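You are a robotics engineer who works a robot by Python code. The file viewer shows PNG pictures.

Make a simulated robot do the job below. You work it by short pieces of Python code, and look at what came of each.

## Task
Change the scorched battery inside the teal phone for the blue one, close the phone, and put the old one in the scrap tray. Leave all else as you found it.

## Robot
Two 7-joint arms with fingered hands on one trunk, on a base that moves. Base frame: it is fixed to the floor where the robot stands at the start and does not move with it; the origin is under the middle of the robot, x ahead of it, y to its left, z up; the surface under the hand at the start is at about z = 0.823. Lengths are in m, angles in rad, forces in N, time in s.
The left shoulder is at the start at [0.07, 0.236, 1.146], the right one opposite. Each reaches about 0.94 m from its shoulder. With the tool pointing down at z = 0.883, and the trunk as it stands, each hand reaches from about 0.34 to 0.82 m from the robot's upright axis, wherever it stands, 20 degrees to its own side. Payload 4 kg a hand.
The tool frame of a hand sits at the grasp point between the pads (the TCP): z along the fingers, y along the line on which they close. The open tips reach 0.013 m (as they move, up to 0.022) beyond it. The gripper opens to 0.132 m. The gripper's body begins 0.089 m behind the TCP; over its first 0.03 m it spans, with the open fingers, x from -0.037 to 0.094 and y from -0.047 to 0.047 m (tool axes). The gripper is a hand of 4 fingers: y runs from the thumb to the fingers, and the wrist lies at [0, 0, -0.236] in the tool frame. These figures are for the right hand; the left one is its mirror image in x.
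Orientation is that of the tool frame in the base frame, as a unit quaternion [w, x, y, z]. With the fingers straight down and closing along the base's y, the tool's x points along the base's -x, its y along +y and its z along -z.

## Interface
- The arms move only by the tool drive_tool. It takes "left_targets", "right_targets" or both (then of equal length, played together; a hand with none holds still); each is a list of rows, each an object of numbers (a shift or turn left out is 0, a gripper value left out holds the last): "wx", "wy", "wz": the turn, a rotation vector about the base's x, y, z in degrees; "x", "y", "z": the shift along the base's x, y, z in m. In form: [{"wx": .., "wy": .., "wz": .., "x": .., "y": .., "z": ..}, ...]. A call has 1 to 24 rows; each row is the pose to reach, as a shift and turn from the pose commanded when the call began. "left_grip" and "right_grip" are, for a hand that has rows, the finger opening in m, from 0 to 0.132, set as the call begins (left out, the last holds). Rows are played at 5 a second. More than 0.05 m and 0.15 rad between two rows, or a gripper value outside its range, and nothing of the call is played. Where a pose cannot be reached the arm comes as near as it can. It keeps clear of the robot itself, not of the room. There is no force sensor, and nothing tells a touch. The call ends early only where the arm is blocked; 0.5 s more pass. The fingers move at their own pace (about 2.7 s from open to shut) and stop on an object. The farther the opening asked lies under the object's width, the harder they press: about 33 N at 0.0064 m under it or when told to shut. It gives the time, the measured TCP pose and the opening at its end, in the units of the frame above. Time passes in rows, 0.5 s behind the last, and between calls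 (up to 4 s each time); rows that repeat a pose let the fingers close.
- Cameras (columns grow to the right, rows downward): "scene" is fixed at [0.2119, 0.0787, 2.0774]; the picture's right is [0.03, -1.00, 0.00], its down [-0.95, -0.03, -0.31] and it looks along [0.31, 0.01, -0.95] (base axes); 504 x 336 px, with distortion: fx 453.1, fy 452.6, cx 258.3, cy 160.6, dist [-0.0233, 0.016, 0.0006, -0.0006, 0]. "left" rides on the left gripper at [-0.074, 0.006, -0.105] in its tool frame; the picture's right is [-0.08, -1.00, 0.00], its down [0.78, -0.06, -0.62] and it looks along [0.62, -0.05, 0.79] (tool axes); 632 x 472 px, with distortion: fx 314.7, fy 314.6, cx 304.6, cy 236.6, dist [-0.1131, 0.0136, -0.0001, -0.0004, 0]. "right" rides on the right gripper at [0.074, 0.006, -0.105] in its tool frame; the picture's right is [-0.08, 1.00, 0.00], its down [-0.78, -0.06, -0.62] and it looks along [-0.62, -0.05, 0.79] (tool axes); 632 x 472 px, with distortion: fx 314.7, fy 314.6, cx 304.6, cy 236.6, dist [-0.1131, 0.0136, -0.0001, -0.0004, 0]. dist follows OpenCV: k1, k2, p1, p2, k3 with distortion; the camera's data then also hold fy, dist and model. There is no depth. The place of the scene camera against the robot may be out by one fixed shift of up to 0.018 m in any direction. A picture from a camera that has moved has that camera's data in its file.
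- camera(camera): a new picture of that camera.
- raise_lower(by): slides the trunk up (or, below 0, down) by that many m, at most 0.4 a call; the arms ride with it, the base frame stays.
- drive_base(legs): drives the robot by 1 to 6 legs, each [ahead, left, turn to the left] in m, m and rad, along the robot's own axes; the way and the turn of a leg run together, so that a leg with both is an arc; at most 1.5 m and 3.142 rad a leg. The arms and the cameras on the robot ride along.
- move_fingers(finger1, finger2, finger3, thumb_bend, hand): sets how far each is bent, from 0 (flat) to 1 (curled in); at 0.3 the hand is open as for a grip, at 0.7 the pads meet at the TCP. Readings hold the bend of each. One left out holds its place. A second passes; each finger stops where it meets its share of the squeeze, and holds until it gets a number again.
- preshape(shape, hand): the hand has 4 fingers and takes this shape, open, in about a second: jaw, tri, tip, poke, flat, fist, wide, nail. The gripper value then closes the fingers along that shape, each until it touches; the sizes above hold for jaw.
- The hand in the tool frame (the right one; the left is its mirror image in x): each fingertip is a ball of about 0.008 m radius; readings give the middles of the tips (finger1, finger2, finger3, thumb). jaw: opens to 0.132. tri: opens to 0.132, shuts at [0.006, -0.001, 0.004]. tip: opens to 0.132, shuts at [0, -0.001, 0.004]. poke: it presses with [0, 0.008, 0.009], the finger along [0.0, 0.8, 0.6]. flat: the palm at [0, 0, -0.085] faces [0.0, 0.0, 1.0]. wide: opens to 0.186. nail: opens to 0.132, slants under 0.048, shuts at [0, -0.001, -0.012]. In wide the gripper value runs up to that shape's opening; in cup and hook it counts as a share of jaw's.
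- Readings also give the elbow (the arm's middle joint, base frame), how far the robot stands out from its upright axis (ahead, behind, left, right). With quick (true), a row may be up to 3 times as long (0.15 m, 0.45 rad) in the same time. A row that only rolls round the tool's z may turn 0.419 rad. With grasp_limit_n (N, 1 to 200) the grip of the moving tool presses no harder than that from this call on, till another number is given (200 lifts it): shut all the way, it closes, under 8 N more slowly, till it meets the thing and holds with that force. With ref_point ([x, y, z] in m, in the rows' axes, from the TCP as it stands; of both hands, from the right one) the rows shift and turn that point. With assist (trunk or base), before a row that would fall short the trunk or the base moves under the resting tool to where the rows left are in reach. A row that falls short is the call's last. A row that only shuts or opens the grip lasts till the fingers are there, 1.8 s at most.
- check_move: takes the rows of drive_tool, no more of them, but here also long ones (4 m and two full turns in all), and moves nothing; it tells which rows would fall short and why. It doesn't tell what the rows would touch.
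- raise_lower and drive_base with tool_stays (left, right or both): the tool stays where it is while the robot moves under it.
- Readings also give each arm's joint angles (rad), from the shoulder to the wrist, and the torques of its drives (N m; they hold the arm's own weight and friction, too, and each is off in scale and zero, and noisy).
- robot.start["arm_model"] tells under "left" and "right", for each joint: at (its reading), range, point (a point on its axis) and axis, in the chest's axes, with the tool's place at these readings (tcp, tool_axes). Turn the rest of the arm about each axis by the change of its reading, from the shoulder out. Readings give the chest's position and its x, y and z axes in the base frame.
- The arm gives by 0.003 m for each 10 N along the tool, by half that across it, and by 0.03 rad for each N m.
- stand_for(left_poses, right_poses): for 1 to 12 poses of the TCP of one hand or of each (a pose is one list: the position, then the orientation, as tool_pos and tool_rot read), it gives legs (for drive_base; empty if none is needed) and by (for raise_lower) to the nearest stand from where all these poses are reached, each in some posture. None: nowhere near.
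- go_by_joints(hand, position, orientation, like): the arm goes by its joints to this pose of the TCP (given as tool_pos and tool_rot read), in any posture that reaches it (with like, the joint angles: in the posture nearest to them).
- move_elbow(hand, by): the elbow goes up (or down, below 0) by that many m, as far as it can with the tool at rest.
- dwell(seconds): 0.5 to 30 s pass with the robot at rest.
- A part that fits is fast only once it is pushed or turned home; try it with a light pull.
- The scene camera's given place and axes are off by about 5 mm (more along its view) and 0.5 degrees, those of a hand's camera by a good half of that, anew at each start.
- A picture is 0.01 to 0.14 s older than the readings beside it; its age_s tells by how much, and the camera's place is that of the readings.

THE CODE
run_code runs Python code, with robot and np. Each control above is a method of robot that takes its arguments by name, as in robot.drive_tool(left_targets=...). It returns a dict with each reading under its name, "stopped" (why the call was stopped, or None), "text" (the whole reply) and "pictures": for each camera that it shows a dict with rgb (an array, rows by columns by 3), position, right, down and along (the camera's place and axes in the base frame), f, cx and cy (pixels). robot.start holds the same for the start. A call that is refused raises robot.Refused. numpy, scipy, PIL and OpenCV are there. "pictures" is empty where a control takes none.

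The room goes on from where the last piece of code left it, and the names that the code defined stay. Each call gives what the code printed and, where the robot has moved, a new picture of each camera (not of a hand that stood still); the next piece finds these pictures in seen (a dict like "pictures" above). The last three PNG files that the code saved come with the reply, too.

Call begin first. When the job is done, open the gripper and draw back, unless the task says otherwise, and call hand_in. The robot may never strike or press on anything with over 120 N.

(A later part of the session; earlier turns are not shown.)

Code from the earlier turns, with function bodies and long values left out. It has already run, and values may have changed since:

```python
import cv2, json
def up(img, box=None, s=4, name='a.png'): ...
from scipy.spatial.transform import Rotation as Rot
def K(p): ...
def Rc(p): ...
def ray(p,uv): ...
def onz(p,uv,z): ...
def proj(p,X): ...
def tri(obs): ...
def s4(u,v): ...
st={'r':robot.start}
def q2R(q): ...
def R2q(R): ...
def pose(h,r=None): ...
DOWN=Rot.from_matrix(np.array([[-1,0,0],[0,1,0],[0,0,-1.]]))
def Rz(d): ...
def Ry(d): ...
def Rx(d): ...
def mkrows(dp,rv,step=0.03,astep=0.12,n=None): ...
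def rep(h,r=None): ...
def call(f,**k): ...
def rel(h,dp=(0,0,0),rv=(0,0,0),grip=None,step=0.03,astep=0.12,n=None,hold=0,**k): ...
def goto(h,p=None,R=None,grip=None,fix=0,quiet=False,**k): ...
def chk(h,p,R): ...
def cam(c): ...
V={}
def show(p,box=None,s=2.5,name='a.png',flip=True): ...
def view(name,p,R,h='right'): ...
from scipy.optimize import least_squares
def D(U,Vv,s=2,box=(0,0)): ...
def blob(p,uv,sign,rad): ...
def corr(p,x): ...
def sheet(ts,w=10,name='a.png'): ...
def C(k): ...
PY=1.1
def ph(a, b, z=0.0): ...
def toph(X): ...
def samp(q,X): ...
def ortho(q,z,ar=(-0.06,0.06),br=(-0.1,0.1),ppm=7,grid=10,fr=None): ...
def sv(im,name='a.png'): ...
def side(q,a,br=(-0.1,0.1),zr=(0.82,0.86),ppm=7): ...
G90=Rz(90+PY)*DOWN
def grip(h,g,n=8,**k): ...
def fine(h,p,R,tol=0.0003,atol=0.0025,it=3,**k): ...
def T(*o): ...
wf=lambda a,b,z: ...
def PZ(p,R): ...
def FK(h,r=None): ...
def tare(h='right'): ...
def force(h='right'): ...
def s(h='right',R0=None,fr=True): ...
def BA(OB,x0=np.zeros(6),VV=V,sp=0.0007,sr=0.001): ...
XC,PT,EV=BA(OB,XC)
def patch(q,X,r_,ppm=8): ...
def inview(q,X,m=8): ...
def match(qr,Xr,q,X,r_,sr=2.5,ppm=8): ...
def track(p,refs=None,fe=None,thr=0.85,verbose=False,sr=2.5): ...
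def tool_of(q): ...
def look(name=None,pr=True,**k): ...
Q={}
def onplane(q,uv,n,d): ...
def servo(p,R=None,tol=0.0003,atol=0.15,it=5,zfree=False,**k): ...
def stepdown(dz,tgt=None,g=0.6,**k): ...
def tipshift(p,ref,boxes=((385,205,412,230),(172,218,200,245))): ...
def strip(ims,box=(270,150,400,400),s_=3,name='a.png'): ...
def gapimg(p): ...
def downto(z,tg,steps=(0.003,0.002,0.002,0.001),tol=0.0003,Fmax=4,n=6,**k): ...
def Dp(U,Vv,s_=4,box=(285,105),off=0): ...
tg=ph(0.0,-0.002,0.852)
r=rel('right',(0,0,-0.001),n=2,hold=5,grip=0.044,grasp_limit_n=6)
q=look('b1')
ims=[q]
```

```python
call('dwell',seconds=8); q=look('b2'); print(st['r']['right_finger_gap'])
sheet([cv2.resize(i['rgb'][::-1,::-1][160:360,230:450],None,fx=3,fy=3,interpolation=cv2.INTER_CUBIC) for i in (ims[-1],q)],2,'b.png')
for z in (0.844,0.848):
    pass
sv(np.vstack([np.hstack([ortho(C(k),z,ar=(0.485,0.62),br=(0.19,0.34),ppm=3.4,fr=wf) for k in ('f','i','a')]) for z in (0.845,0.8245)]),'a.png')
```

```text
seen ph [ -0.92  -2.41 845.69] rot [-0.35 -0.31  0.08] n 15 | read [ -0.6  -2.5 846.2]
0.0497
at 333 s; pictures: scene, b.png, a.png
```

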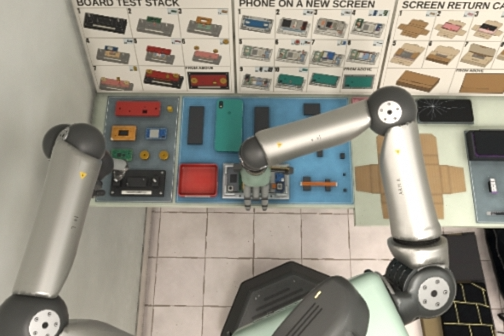

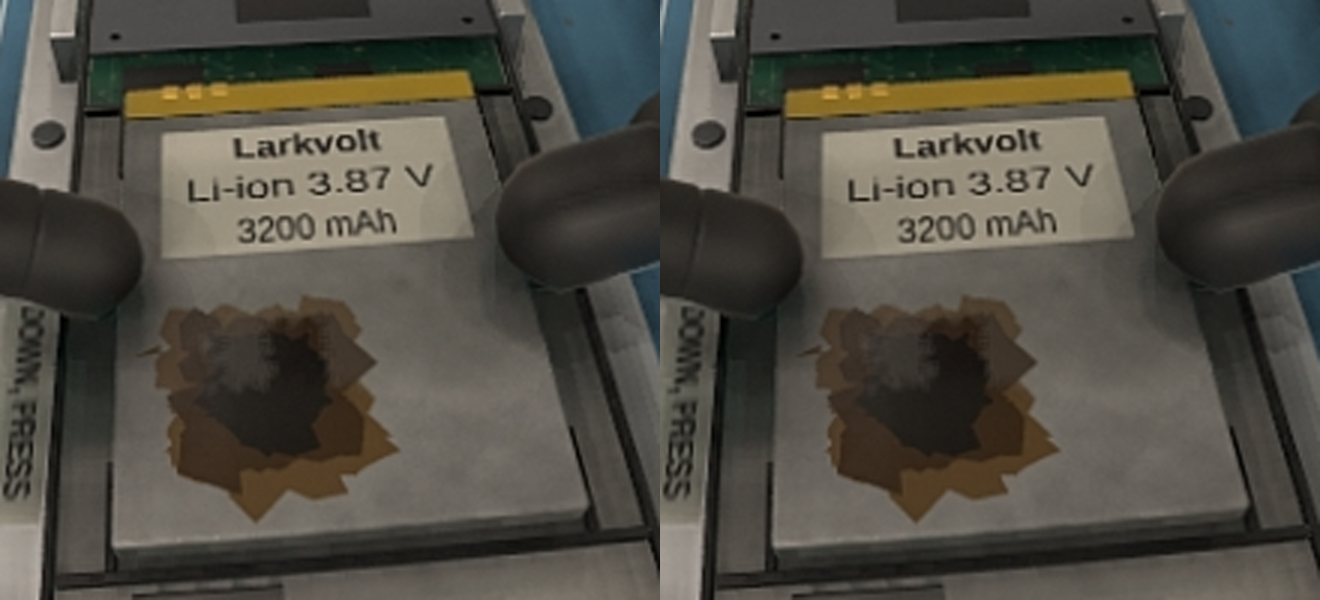

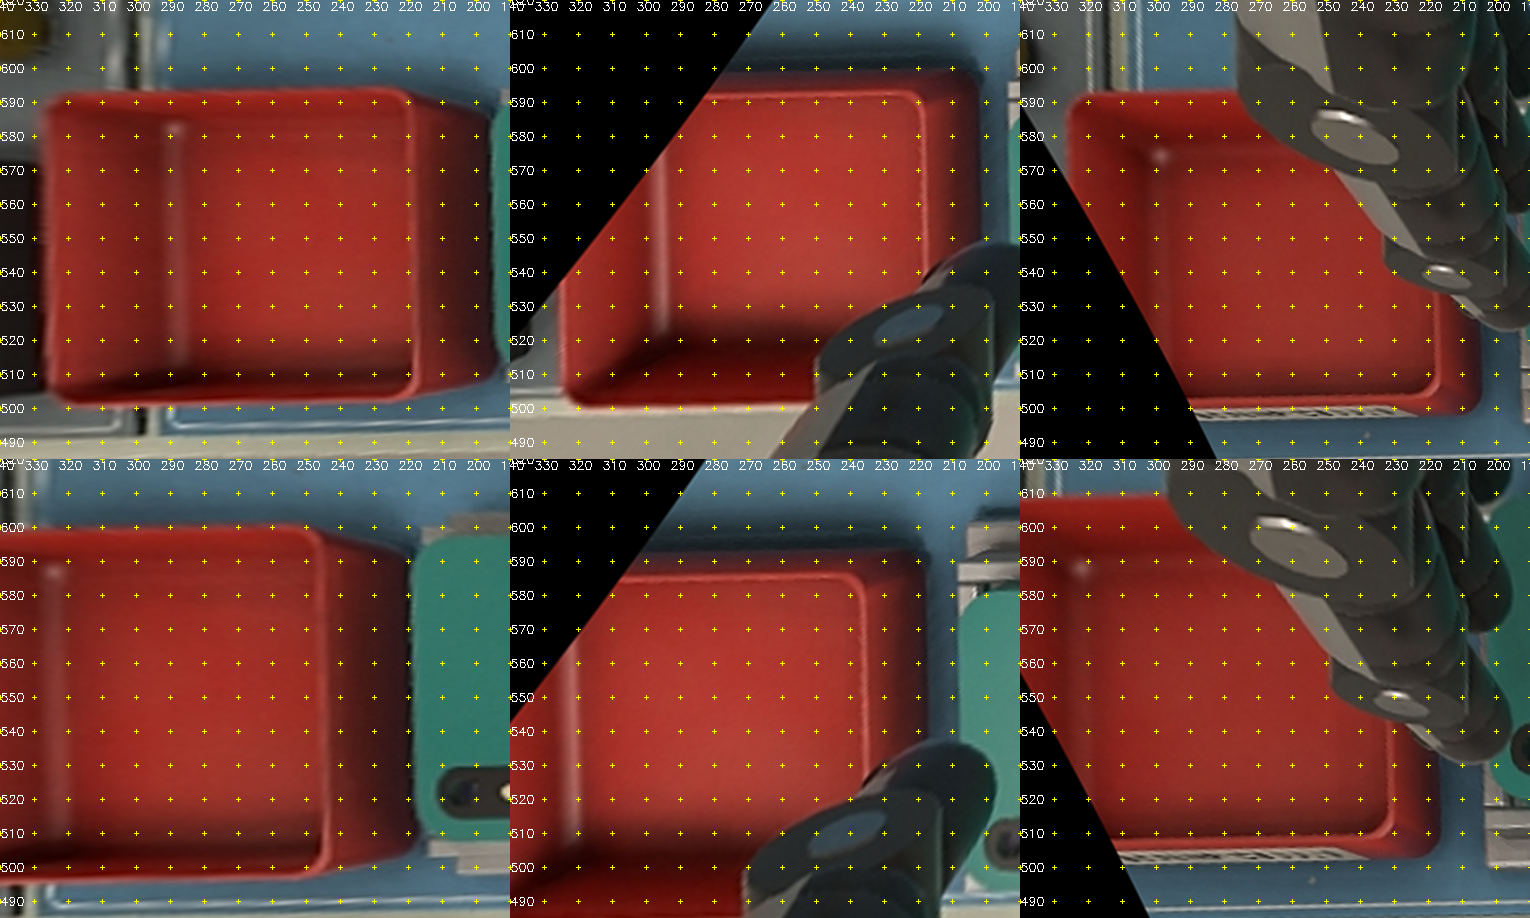

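```python
print(st['r']['right_fingertips'])
rel('right',(0,0,0.014),n=5,hold=1); q=look('b3'); print(st['r']['right_finger_gap'])
GT=Rz(90+PY)*Ry(-20)*DOWN
chk('right',(0.5477,0.2715,0.84),GT)
tp,_=tool_of(q)
rel('right',np.array([0.5477,0.2715,0.862])-tp,n=16,hold=1); s()
V['t1']=cam('right'); show(V['t1'],None,2)
print(st['r']['right_fingertips'])
```

```text
[[0.0222, 0.0776, 0.0029], [-0.0001, 0.0311, -0.0106], [-0.0235, 0.0782, 0.0026], [-0.0002, -0.0332, -0.0114]]
seen ph [ -0.69  -2.11 860.01] rot [-0.25 -0.33  0.13] n 9 | read [ -0.8  -2.6 859.8]
0.0498
every row is in reach
right fingertips at the last pose, as now bent (base frame): [[0.47, 0.249, 0.831], [0.516, 0.268, 0.85], [0.471, 0.293, 0.846], [0.581, 0.268, 0.852]]
t 338.1 xyz [547.1 272.4 862.7] ph [ -2.4 165.6] rot [-0.4  -0.41  0.03] gap 0.05 F [-1.1  0.4 -2.2]
[[0.0222, 0.0776, 0.0029], [-0.001, 0.032, -0.0089], [-0.0233, 0.0766, 0.0028], [0.0007, -0.0328, -0.012]]
at 338 s; pictures: scene, right, a.png
```

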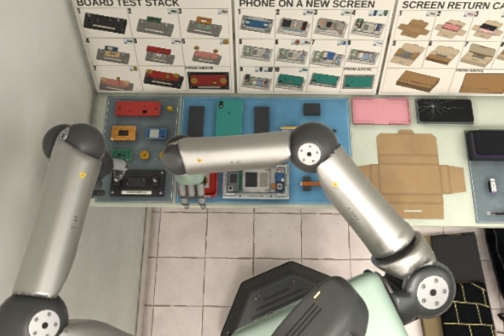

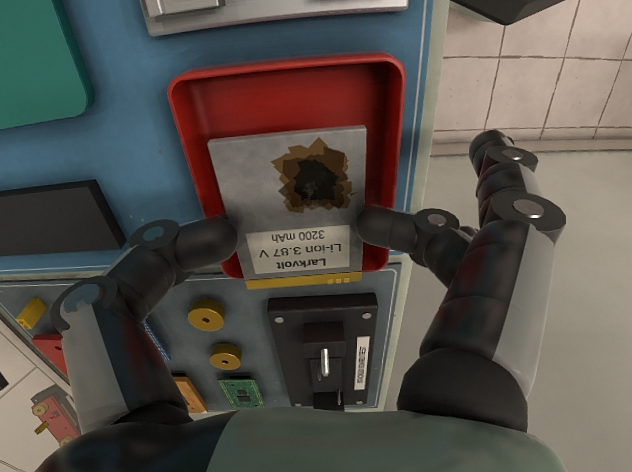

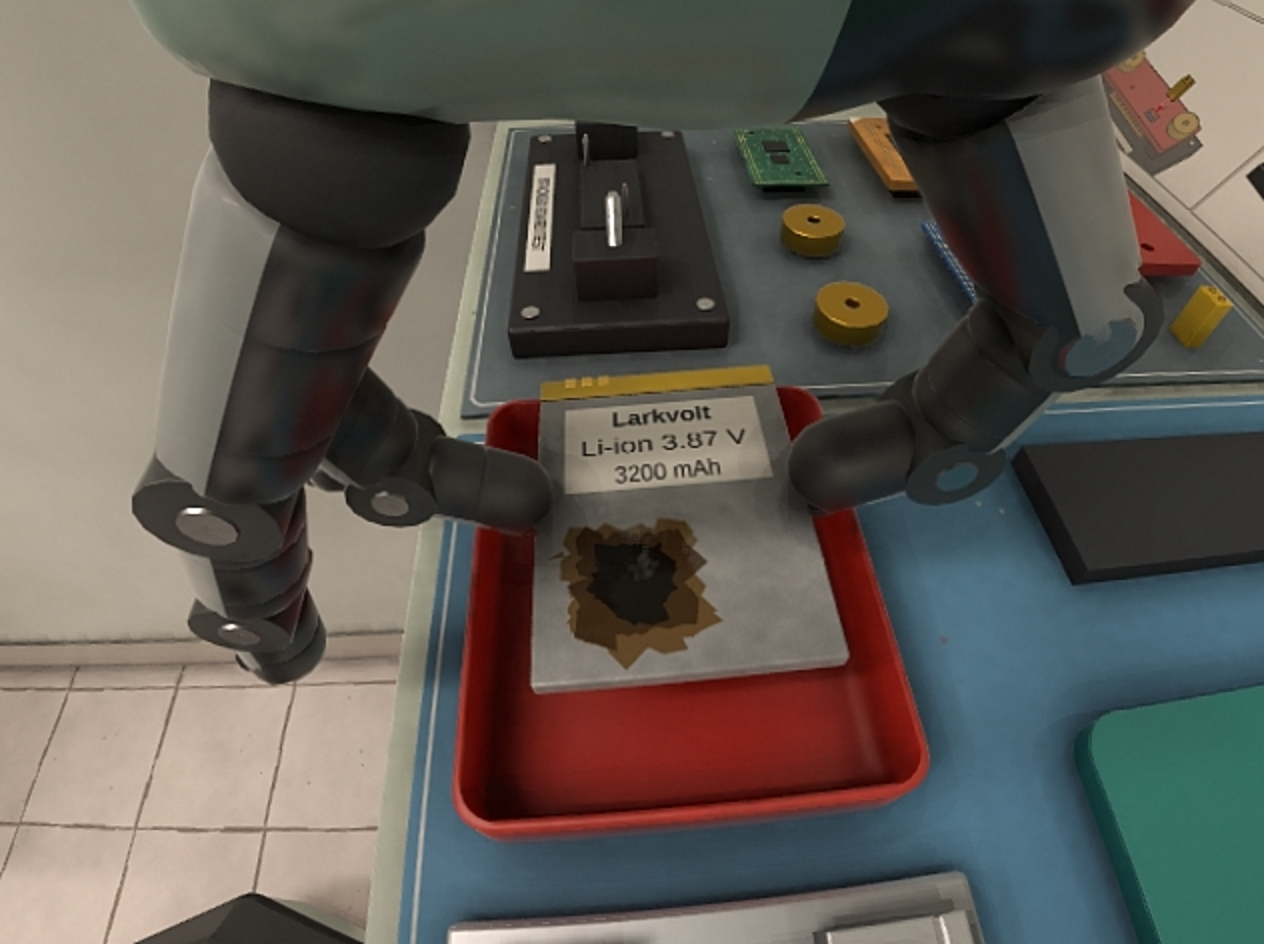

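```python
goto('right',(0.5465,0.272,0.858),GT,astep=0.04,hold=2)
rel('right',(0,0,-0.012),n=4,hold=2); tare(); s(R0=GT); ims=[cam('right')]
for i in range(5):
    rel('right',(0,0,-0.0018),n=1,hold=2); s(R0=GT); ims.append(cam('right'))
    if force()[2]>3: break
sheet([cv2.resize(i['rgb'][::-1,::-1][150:420,150:520],None,fx=2,fy=2,interpolation=cv2.INTER_CUBIC) for i in (ims[0],ims[-1])],2)
```

```text
right pos [0.5466 0.2708 0.8572] rv(deg, from DOWN) [ 16.14 -15.5   90.05] gap 0.0502 stopped None
t 341.7 xyz [548.  271.9 845.5] ph [ -1.5 165.1] rot [0.11 0.22 0.01] gap 0.0502 F [-0. -0. -0.]
t 342.4 xyz [547.6 271.  844.2] ph [ -1.9 164.2] rot [0.11 0.22 0.01] gap 0.0502 F [-0.2 -0.3 -0.3]
t 343.1 xyz [547.8 271.5 844. ] ph [ -1.7 164.7] rot [-0.05 -0.1  -0.05] gap 0.0502 F [-0.3 -0.3  1.7]
t 343.8 xyz [548.1 271.4 843.5] ph [ -1.4 164.6] rot [ 0.03 -0.21  0.1 ] gap 0.0502 F [-0.7  0.1  6.7]
at 344 s; pictures: scene, right, a.png
```

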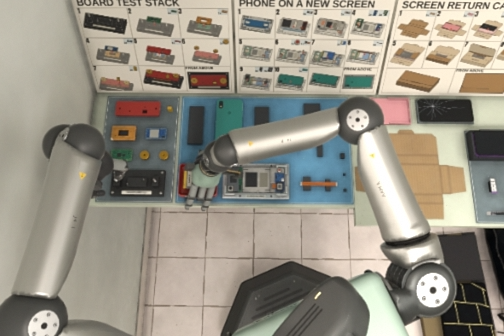

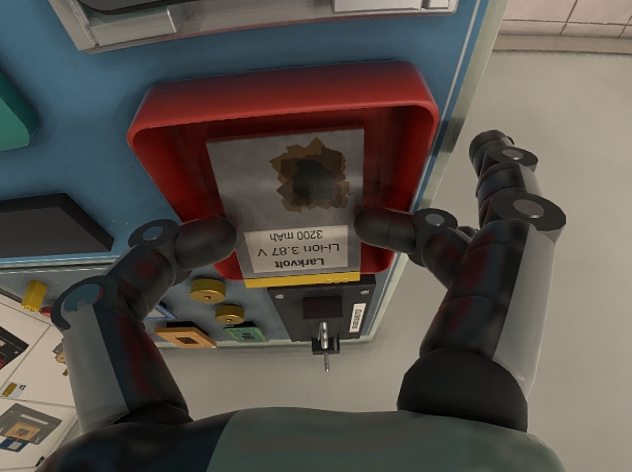

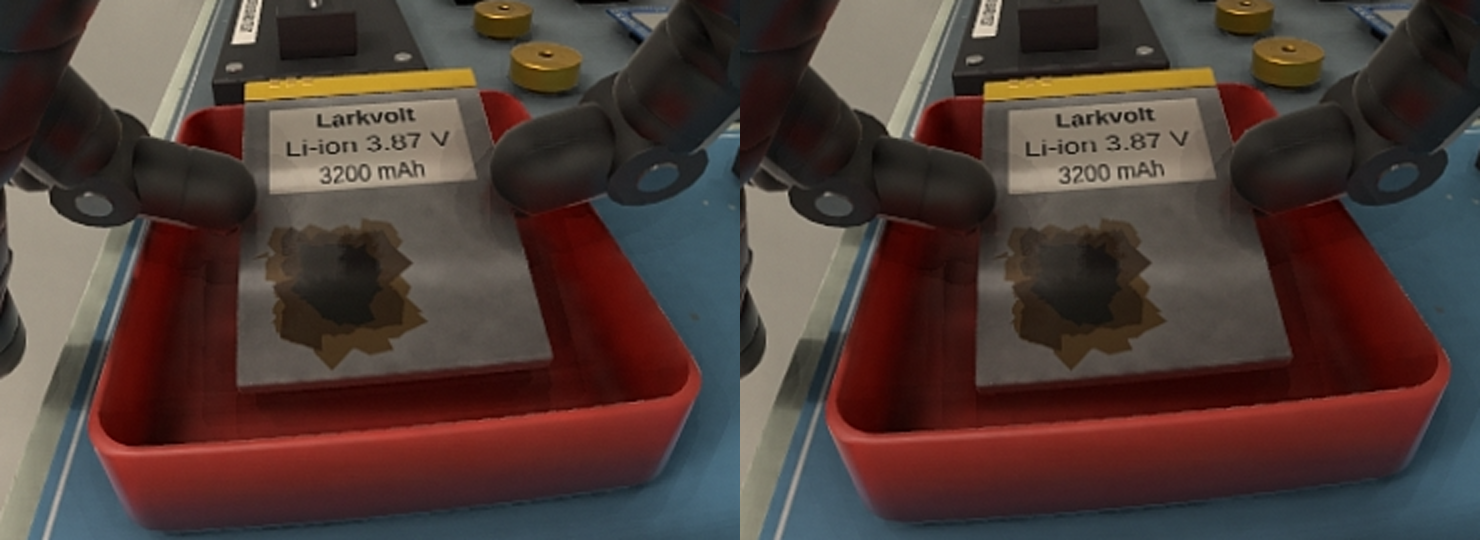

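```python
rel('right',(0,0,0.002),rv=Rz(90+PY).apply([0,-np.radians(9),0]),n=5,hold=2); s(R0=GT); ims=[cam('right')]
rel('right',(0,0,0.0025),n=2,hold=4,grip=0.055); s(R0=GT); ims.append(cam('right'))
rel('right',(0,0,0.04),n=6); 
goto('right',(0.5477,0.25,0.90),G90,astep=0.06,hold=2); V['t2']=cam('right'); ims.append(V['t2'])
sheet([cv2.resize(i['rgb'][::-1,::-1][150:420,150:520],None,fx=2,fy=2,interpolation=cv2.INTER_CUBIC) for i in ims],2)
```

```text
t 345.3 xyz [545.9 271.  843.7] ph [ -3.6 164.2] rot [ 8.76 -0.02 -0.04] gap 0.0502 F [-0.3  0.3  1.7]
t 347.0 xyz [547.5 270.5 846.3] ph [ -2.1 163.7] rot [ 8.89  0.32 -0.07] gap 0.0535 F [ 0.6 -1.6  2.3]
right pos [0.5482 0.2505 0.9004] rv(deg, from DOWN) [ 0.26 -0.38 91.13] gap 0.0548 stopped None
at 351 s; pictures: scene, right, a.png
```

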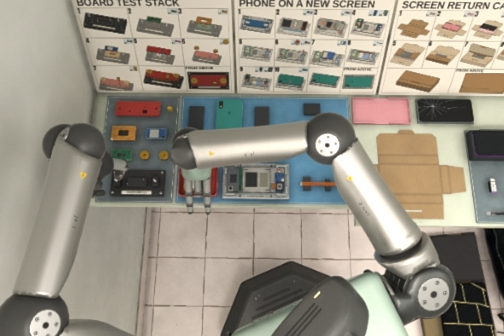

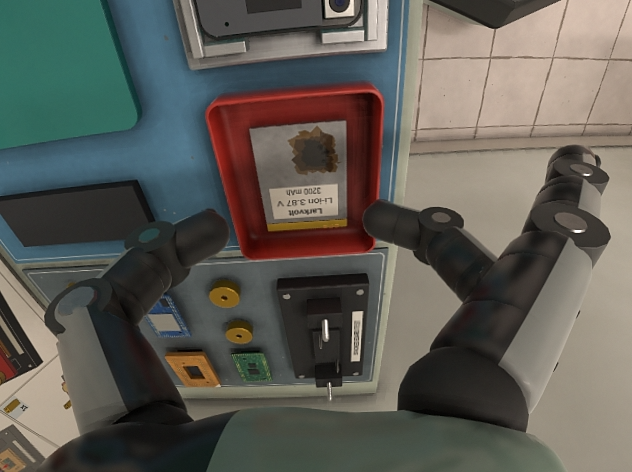

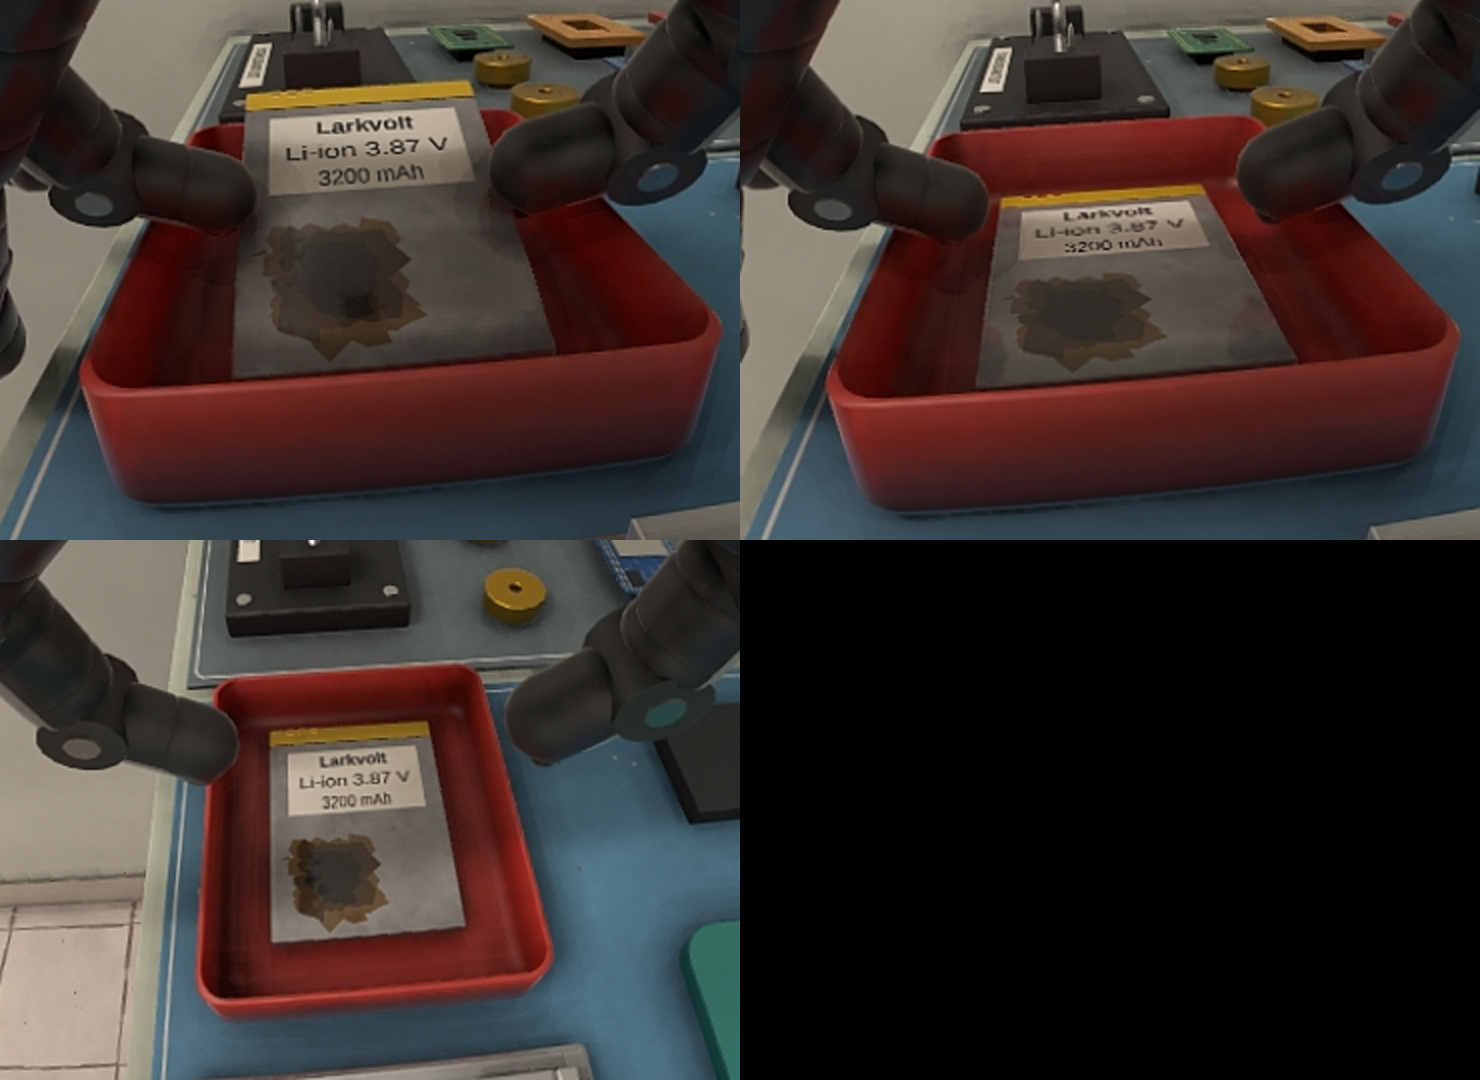

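```python
goto('right',ph(0,-0.002,0.868),G90,step=0.02,hold=2); q=look('e1')
sv(ortho(q,0.8437,ar=(-0.04,0.04),br=(-0.088,0.088),ppm=8),'a.png')
view('nb1',(0.65,0.03,0.885),Rz(45)*DOWN)
view('nb2',(0.66,0.008,0.875),Rz(2)*DOWN)
view('nb3',(0.70,0.008,0.875),Rz(2)*DOWN)
for z in (0.8367,):
    sv(np.hstack([ortho(C(k),z,ar=(0.63,0.74),br=(-0.03,0.05),ppm=6.5,fr=wf) for k in ('nb1','nb2','nb3')]),'b.png')
    sv(np.hstack([ortho(C(k),z,ar=(0.63,0.74),br=(-0.03,0.05),ppm=6.5,fr=wf) for k in ('g','k','j')]),'c.png')
```

```text
right pos [0.5517 0.1051 0.8686] rv(deg, from DOWN) [-0.    0.51 91.13] gap 0.0548 stopped None
seen ph [ -0.17  -2.04 868.1 ] rot [-0.19  0.34  0.04] n 14 | read [ -1.   -1.8 868.6]
right pos [0.6512 0.0309 0.8847] rv(deg, from DOWN) [-0.24 -0.12 44.67] gap 0.0548 stopped None
right pos [0.6588 0.0055 0.8755] rv(deg, from DOWN) [-0.11 -0.11  2.29] gap 0.0548 stopped None
right pos [0.7002 0.0095 0.8747] rv(deg, from DOWN) [-0.11  0.11  1.83] gap 0.0548 stopped None
at 360 s; pictures: scene, right, a.png, b.png, c.png
```

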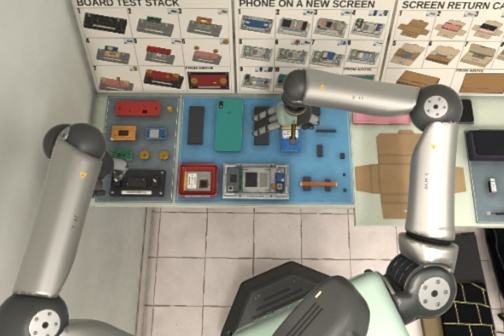

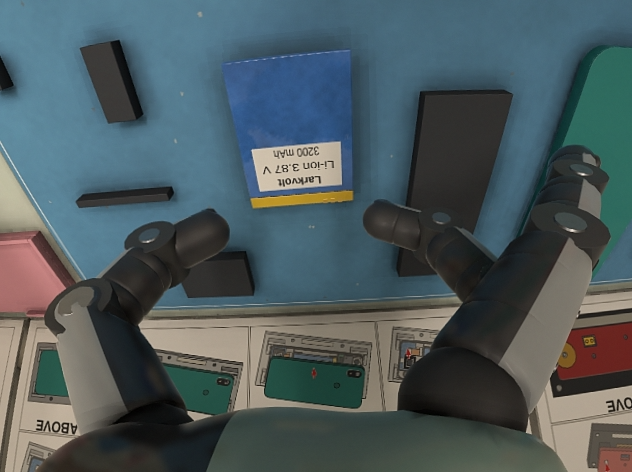

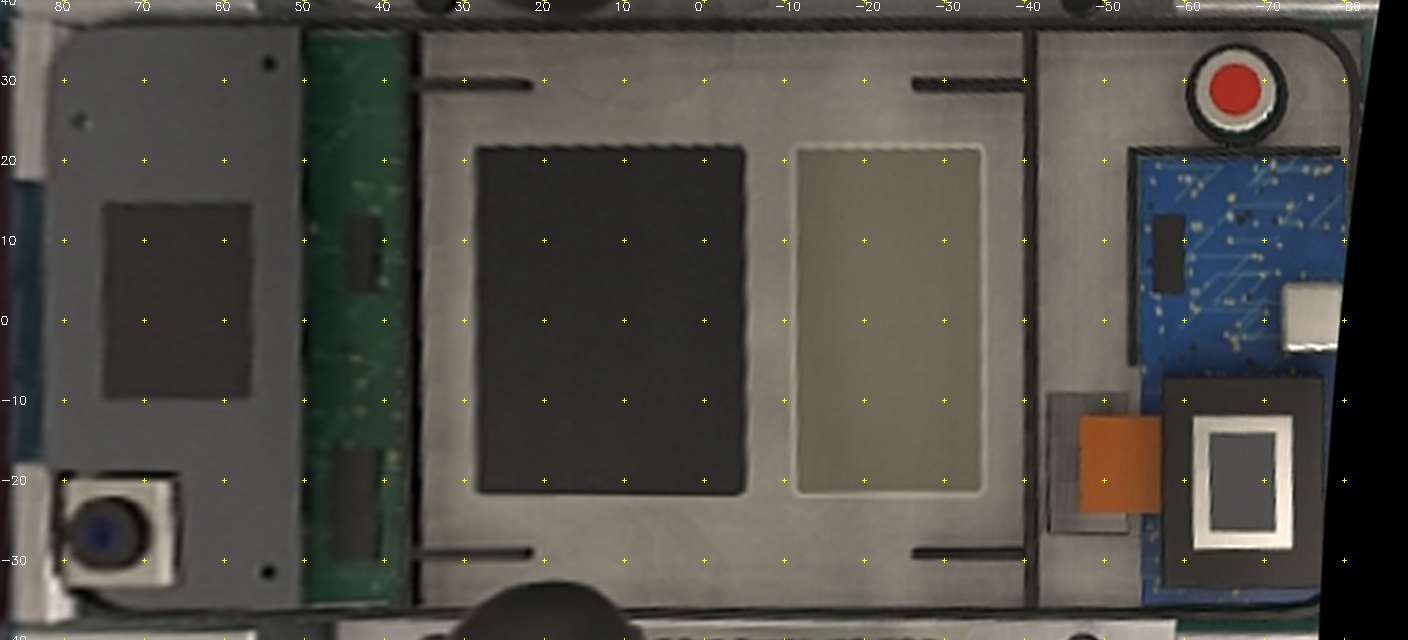

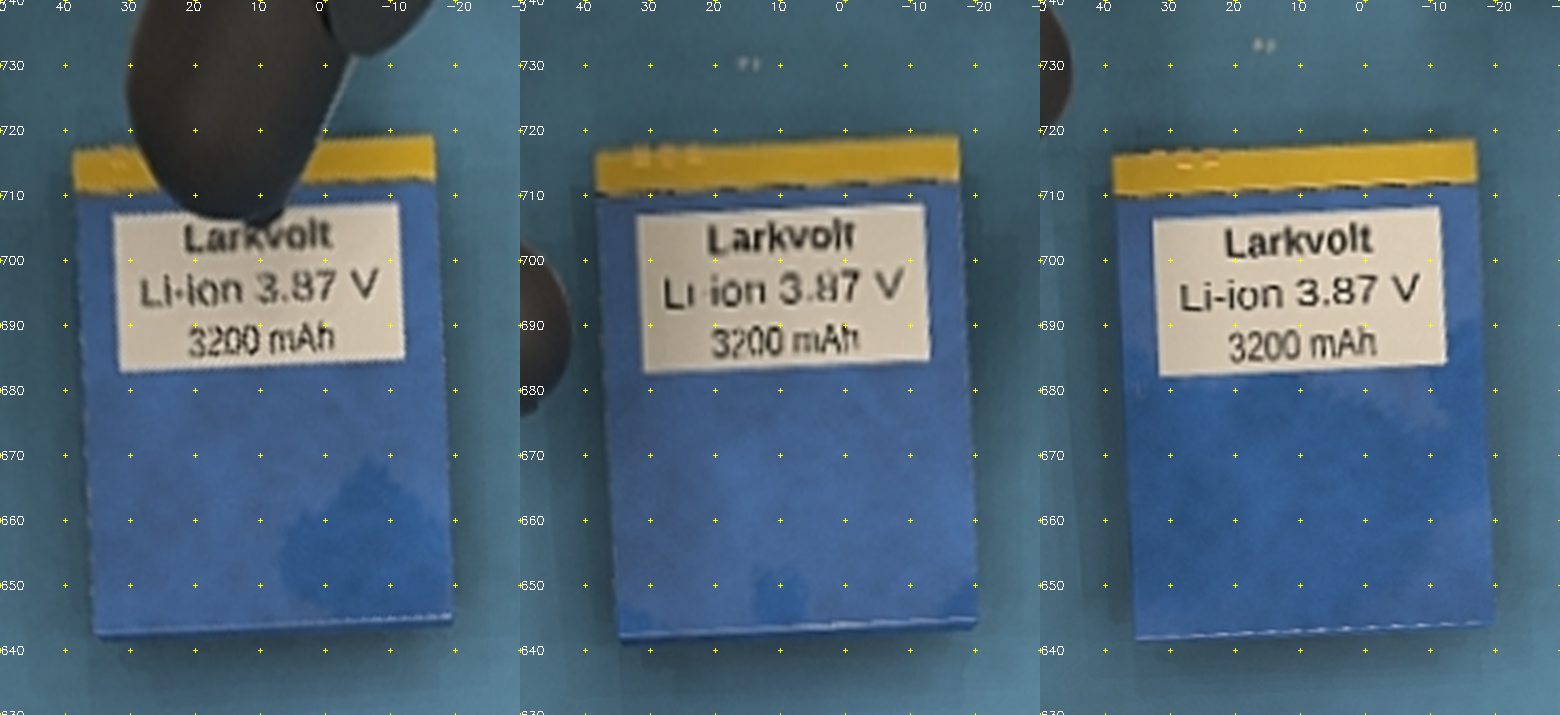

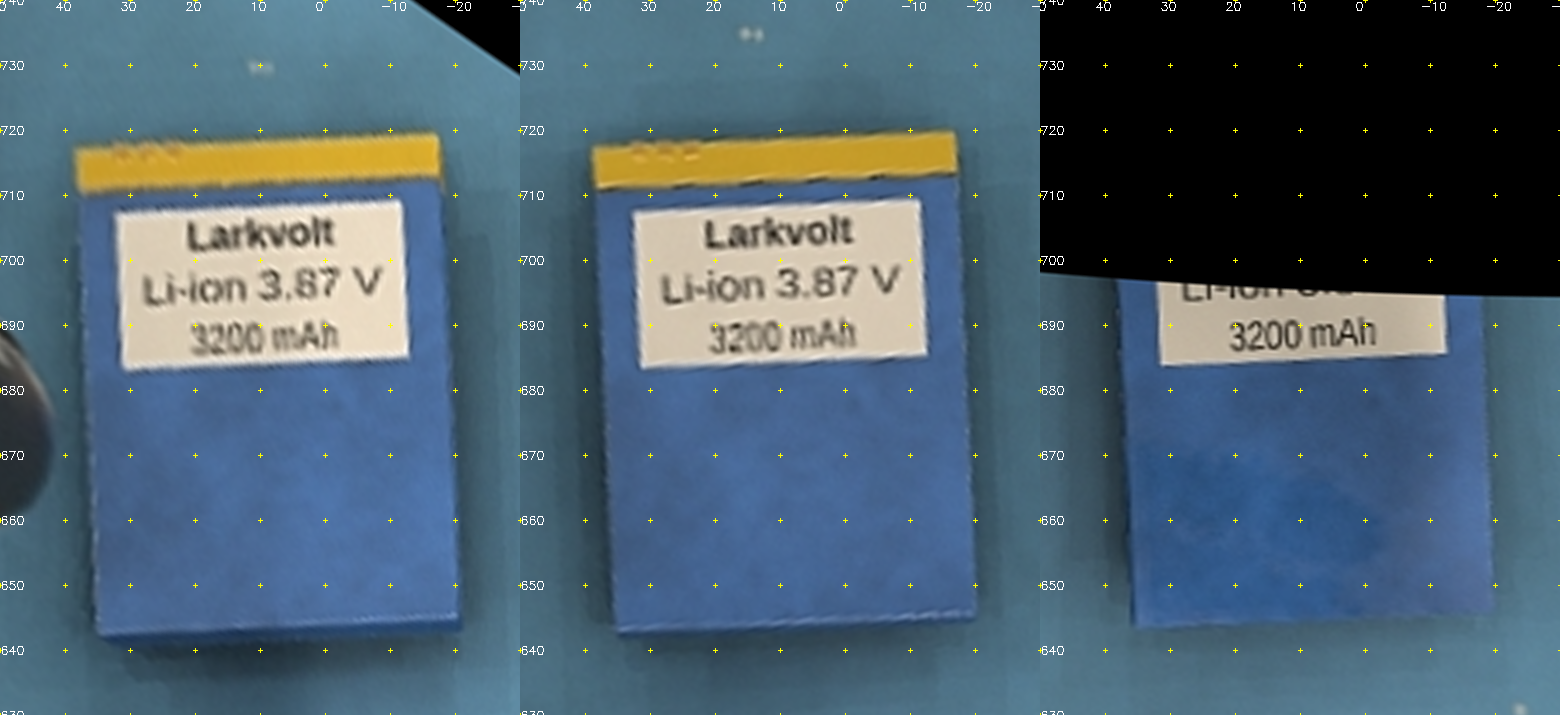

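```python
# object pose = (origin, Rot); object coords (a,b,z) with z=0 on the top face
def opatch(q,T,c,r_,ppm=8):
    g=np.arange(-r_*ppm,r_*ppm+1)/ppm/1e3; B,A=np.meshgrid(g,g)
    X=T[1].apply(np.stack([c[0]+A,c[1]+B,c[2]+0*A],-1).reshape(-1,3))+T[0]
    return samp(q,X.reshape(A.shape+(3,))).astype(np.float32)
def omatch(t,q,T,c,r_,sr,ch=None,ppm=8):
    w=opatch(q,T,c,r_+sr)
    if ch is not None: t=np.ascontiguousarray(t[...,ch]); w=np.ascontiguousarray(w[...,ch])
    m=cv2.matchTemplate(w,t,cv2.TM_CCOEFF_NORMED); _,mx,_,(j,i)=cv2.minMaxLoc(m)
    if not(0<i<m.shape[0]-1 and 0<j<m.shape[1]-1): return None,0
    di=0.5*(m[i-1,j]-m[i+1,j])/(m[i-1,j]-2*m[i,j]+m[i+1,j]); dj=0.5*(m[i,j-1]-m[i,j+1])/(m[i,j-1]-2*m[i,j]+m[i,j+1])
    k=(m.shape[0]-1)/2
    return np.array(c)+np.array([i+di-k,j+dj-k,0])/ppm/1e3,mx
def ofit(q,T,model,sig=(1,1,1,1,1,1),ch=None,thr=0.8,sr=3,verbose=False,its=2):
    T0_=T
    for it in range(its):
        Cs=[];U=[]
        for c,r_,t in model:
            if not inview(q,T[1].apply(c)+T[0],6): continue
            y,sc=omatch(t,q,T,c,r_,sr if it==0 else 1.5,ch)
            if sc>thr: Cs.append(c); U.append(proj(q,T[1].apply(y)+T[0]))
        if len(Cs)<2: print('ofit failed'); return T
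        Cs=np.array(Cs);U=np.array(U)
        mk=lambda e:(T0_[0]+e[:3],Rot.from_rotvec(e[3:])*T0_[1])
        def f(e):
            o,R=mk(e); return np.r_[((proj(q,R.apply(Cs)+o)-U)/0.25).ravel(),e/np.array(sig)]
        e=least_squares(f,np.zeros(6),loss='soft_l1',f_scale=2,x_scale=1e-3).x; T=mk(e)
    rs=np.linalg.norm(proj(q,T[1].apply(Cs)+T[0])-U,axis=1)
    if verbose: print('n',len(Cs),'of',len(model),'res',np.round(rs,2))
    return T
TSEAT=(ph(0,0,0.8466),Rz(PY))
bp=[(-22,25.2,2.5),(22.2,25.2,2.5),(-22,1.15,2.5),(22.2,1.15,2.5),(-8,21,4),(8,21,4),(-14,13,4),(0,13,4),(14,13,4),(-7,5,3.5),(7,5,3.5)]
MB0=[(np.array([a,b,0])/1e3,r_,opatch(Q['bat0'],TSEAT,np.array([a,b,0])/1e3,r_)) for a,b,r_ in bp]
Tb=(np.array([0.681+0.002,0.0093,0.8367]),Rz(-90+2.3))
flat=(0.005,0.005,0.0003,1e-3,1e-3,0.05)
for k in ('nb2','nb3','g','k'):
    T_=ofit(C(k),Tb,MB0,sig=flat,ch=0,verbose=True); print(k,T_[0],T_[1].as_rotvec(degrees=True))
T3=ofit(C('nb3'),Tb,MB0,sig=(0.005,0.005,0.003,1e-3,1e-3,0.05),ch=0); print(T3[0])
bp2=bp+[(-27.8,-39.5,3),(28.1,-39.5,3),(-27.8,33,4),(28.1,33,4)]
MB=[(np.array([a,b,0])/1e3,r_,opatch(C('nb3'),T3,np.array([a,b,0])/1e3,r_)) for a,b,r_ in bp2]
fb=lambda T:(lambda a,b,z:(T[1].apply(np.stack([a,b,0*a],-1).reshape(-1,3))+T[0]).reshape(a.shape+(3,)))
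sv(np.vstack([ortho(C('nb3'),0,ar=(-0.035,0.035),br=(-0.05,0.05),ppm=10,fr=fb(T3)),ortho(Q['bat0'],0,ar=(-0.035,0.035),br=(-0.05,0.05),ppm=10,fr=fb(TSEAT))]))
```

```text
n 11 of 11 res [0.07 0.11 0.11 0.05 0.06 0.04 0.04 0.14 0.09 0.13 0.18]
nb2 [0.6825 0.0092 0.8366] [ -0.0021   0.004  -87.6843]
n 11 of 11 res [0.1  0.07 0.08 0.06 0.04 0.07 0.08 0.2  0.04 0.07 0.14]
nb3 [0.6819 0.0097 0.8366] [ -0.0021   0.0036 -87.6439]
n 11 of 11 res [0.18 0.21 0.1  0.07 0.03 0.07 0.14 0.09 0.13 0.15 0.12]
g [0.6831 0.0095 0.8364] [ -0.0062   0.002  -87.6893]
n 11 of 11 res [0.21 0.25 0.17 0.1  0.1  0.06 0.17 0.08 0.13 0.14 0.16]
k [0.6832 0.0096 0.8364] [ -0.0038   0.0069 -87.6433]
[0.6819 0.0097 0.8364]
at 360 s; pictures: a.png
```

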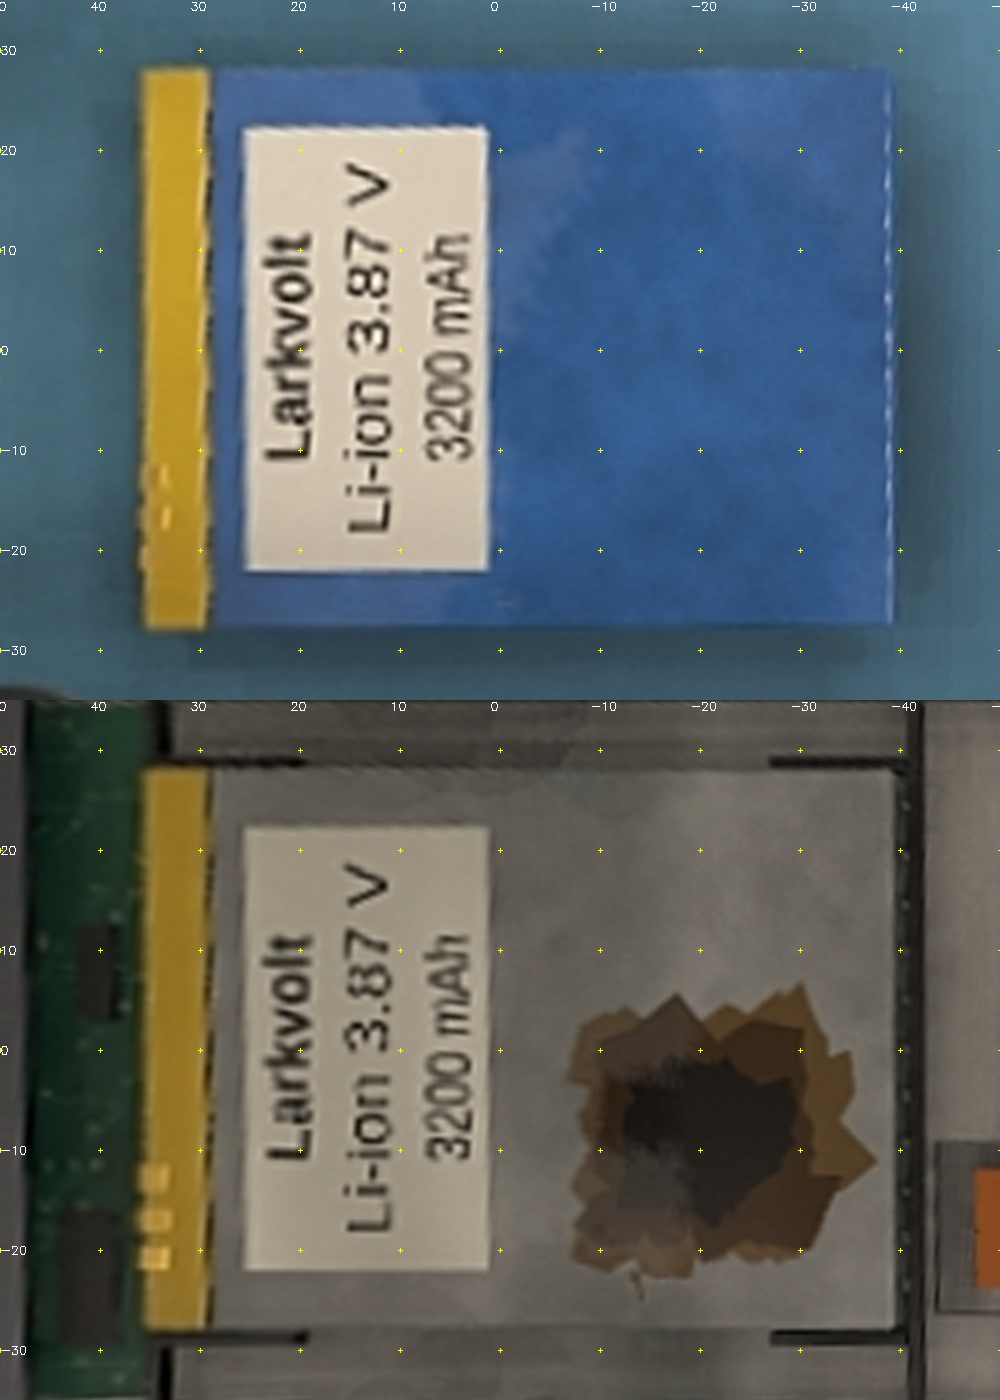

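```python
TB=(np.array([0.6825,0.0095,0.8365]),Rz(-87.66))
GB=Rz(2.34)*DOWN
def lookb(pr=True,T=None,sig=(0.003,0.003,0.002,1e-3,1e-3,0.02),model=None):
    p=cam('right'); q=corr(p,XC); T_=ofit(q,T or TB,model or MB0,sig=sig,ch=0)
    tp,tR=tool_of(q); l=T_[1].inv().apply(tp-T_[0]); w=(T_[1].inv()*tR*(Rz(90)*DOWN).inv()).as_rotvec(degrees=True)
    if pr: print('tcp in batt',np.round(l*1000,2),'rot',np.round(w,2),'F',np.round(force(),1),'gap',st['r']['right_finger_gap'])
    st['q']=q; return l,w
grip('right',0.058,n=3); grip('right',0.0528,n=4)
goto('right',TB[0]+TB[1].apply([-0.0006,-0.002,0.008]),GB,step=0.01,hold=2); tare()
def servob(t,n=4,tol=0.0003,rot=False):
    for i in range(n+1):
        l,w=lookb(); e=np.array(t)-l
        if (np.abs(e[[0,2]]).max()<tol and abs(e[1])<0.001 and (not rot or np.abs(w).max()<0.25)) or i==n: break
        rel('right',TB[1].apply(e)*(0.9 if i==0 else 0.6),TB[1].apply(-np.radians(w))*(0.7 if rot else 0),n=1+int(np.linalg.norm(e)/0.003),hold=2)
servob((-0.0006,-0.002,0.004),rot=True,tol=0.0005)
servob((-0.0006,-0.002,-0.0022))
show(st['q'],(160,130,500,360),4.5)
```

```text
grip 0.058 gap 0.0574 tips [[0.0229, 0.1024, -0.0127], [-0.0008, 0.0367, -0.0038], [-0.0229, 0.1021, -0.011], [0.0, -0.0391, -0.0051]] [0.01, 0.54, 0.01, 0.42]
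grip 0.0528 gap 0.0521 tips [[0.0229, 0.1024, -0.0127], [0.0001, 0.0345, -0.0085], [-0.0229, 0.0983, -0.0088], [0.0003, -0.0356, -0.0087]] [0.01, 0.57, 0.04, 0.42]
right pos [0.6808 0.0098 0.8447] rv(deg, from DOWN) [0.34 0.11 2.29] gap 0.0523 stopped None
tcp in batt [ 0.16 -1.85  7.39] rot [-0.1   0.37 -0.05] F [-0. -0. -0.] gap 0.0523
tcp in batt [-0.51 -1.58  3.79] rot [ 0.29 -0.01 -0.01] F [ 0.2 -0.2  0.9] gap 0.0523
tcp in batt [-1.06 -1.78  5.09] rot [0.23 0.04 0.06] F [ 0.8 -0.1 -0.1] gap 0.0523
tcp in batt [-0.4  -2.71  4.28] rot [-0.32 -0.05  0.03] F [0.7 0.2 0.3] gap 0.0523
tcp in batt [-0.06 -1.99  3.85] rot [0.05 0.04 0.12] F [ 0.2 -0.  -0.8] gap 0.0523
tcp in batt [-0.06 -1.99  3.85] rot [0.05 0.04 0.13] F [ 0.2 -0.  -0.8] gap 0.0523
tcp in batt [-1.08 -2.58 -1.58] rot [ 0.11 -0.11  0.01] F [-0.3 -0.6  0.6] gap 0.0523
tcp in batt [-0.5  -1.78 -1.56] rot [0.08 0.03 0.08] F [-0.3 -0.2  0.7] gap 0.0523
tcp in batt [-1.04 -1.81 -2.34] rot [ 0.11 -0.05  0.07] F [-0.2 -0.4  0.2] gap 0.0523
tcp in batt [-0.62 -1.99 -2.2 ] rot [ 0.12 -0.05  0.09] F [ 0.4 -0.1 -0.6] gap 0.0523
at 371 s; pictures: scene, right, a.png
```

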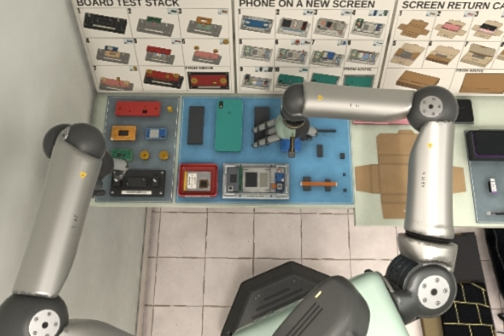

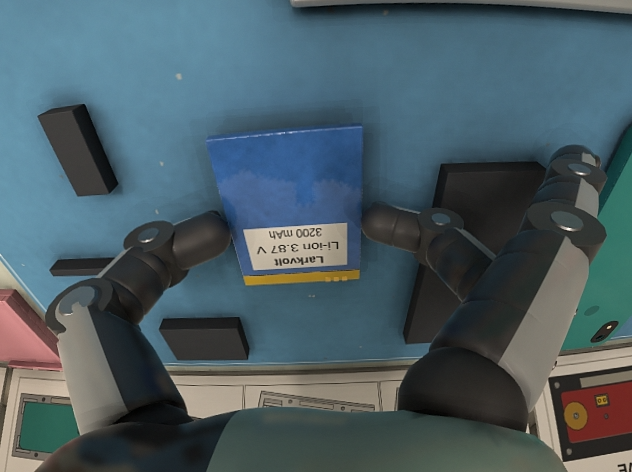

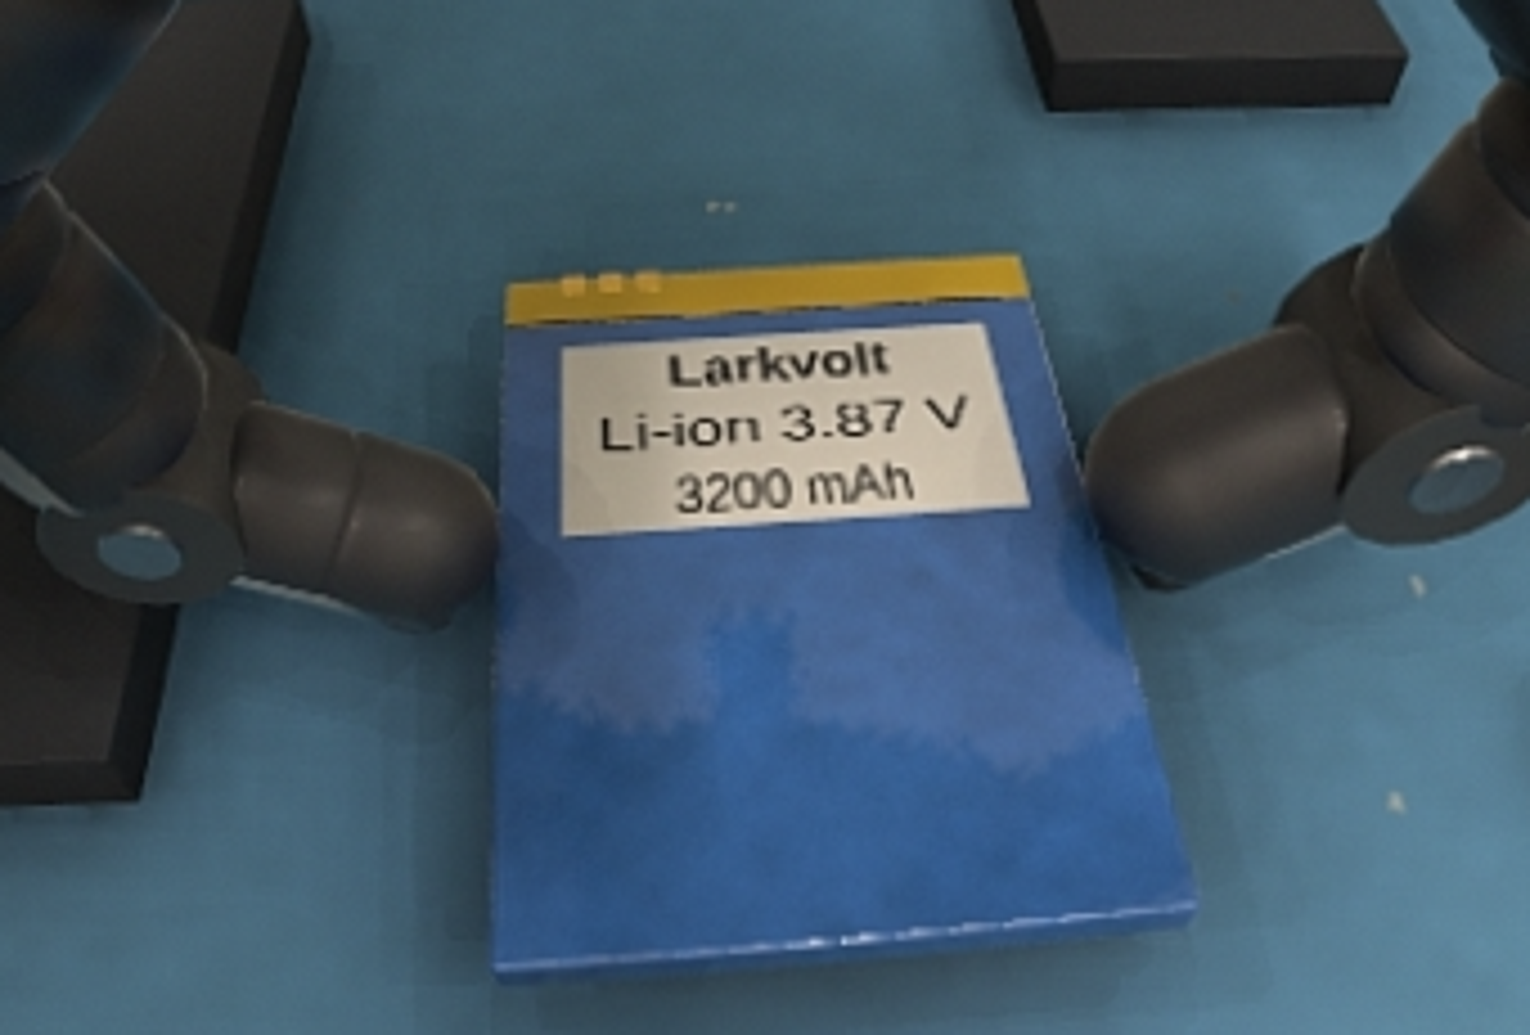

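```python
rel('right',(0,0,-0.0011),n=1,hold=2); l,w=lookb()
r=rel('right',(0,0,float(np.clip(-0.0041-l[2],-0.0015,0))),n=1,hold=4,grip=0.044,grasp_limit_n=6)
print(r['right_fingertips']); l,w=lookb(); ims=[st['q']]
rel('right',(0,0,0.005),n=3,hold=1); print(st['r']['right_fingertips'])
tp,tR=pose('right'); 
l,w=lookb(T=(TB[0]+[0,0,0.004],TB[1]),sig=(0.003,0.003,0.002,0.02,0.02,0.02),model=MB); ims.append(st['q'])
sheet([cv2.resize(i['rgb'][::-1,::-1][160:360,220:460],None,fx=3.3,fy=3.3,interpolation=cv2.INTER_CUBIC) for i in ims],2)
```

```text
tcp in batt [-0.2 -2.1 -3. ] rot [ 0.1  -0.06  0.01] F [ 0.4 -0.  -0.6] gap 0.0523
[[0.0232, 0.0866, -0.0008], [0.0007, 0.031, -0.0103], [-0.0229, 0.0929, -0.0038], [-0.0004, -0.0338, -0.0103]]
tcp in batt [-0.43 -1.41 -3.33] rot [0.37 0.38 0.03] F [0.2 2.1 3. ] gap 0.0498
[[0.0224, 0.078, 0.0031], [0.0007, 0.031, -0.0103], [-0.0233, 0.0902, -0.0023], [-0.0004, -0.0338, -0.0103]]
tcp in batt [-0.3  -1.31 -3.38] rot [-0.07  0.17 -0.13] F [ 0.7  0.  -0.1] gap 0.0498
at 375 s; pictures: scene, a.png
```

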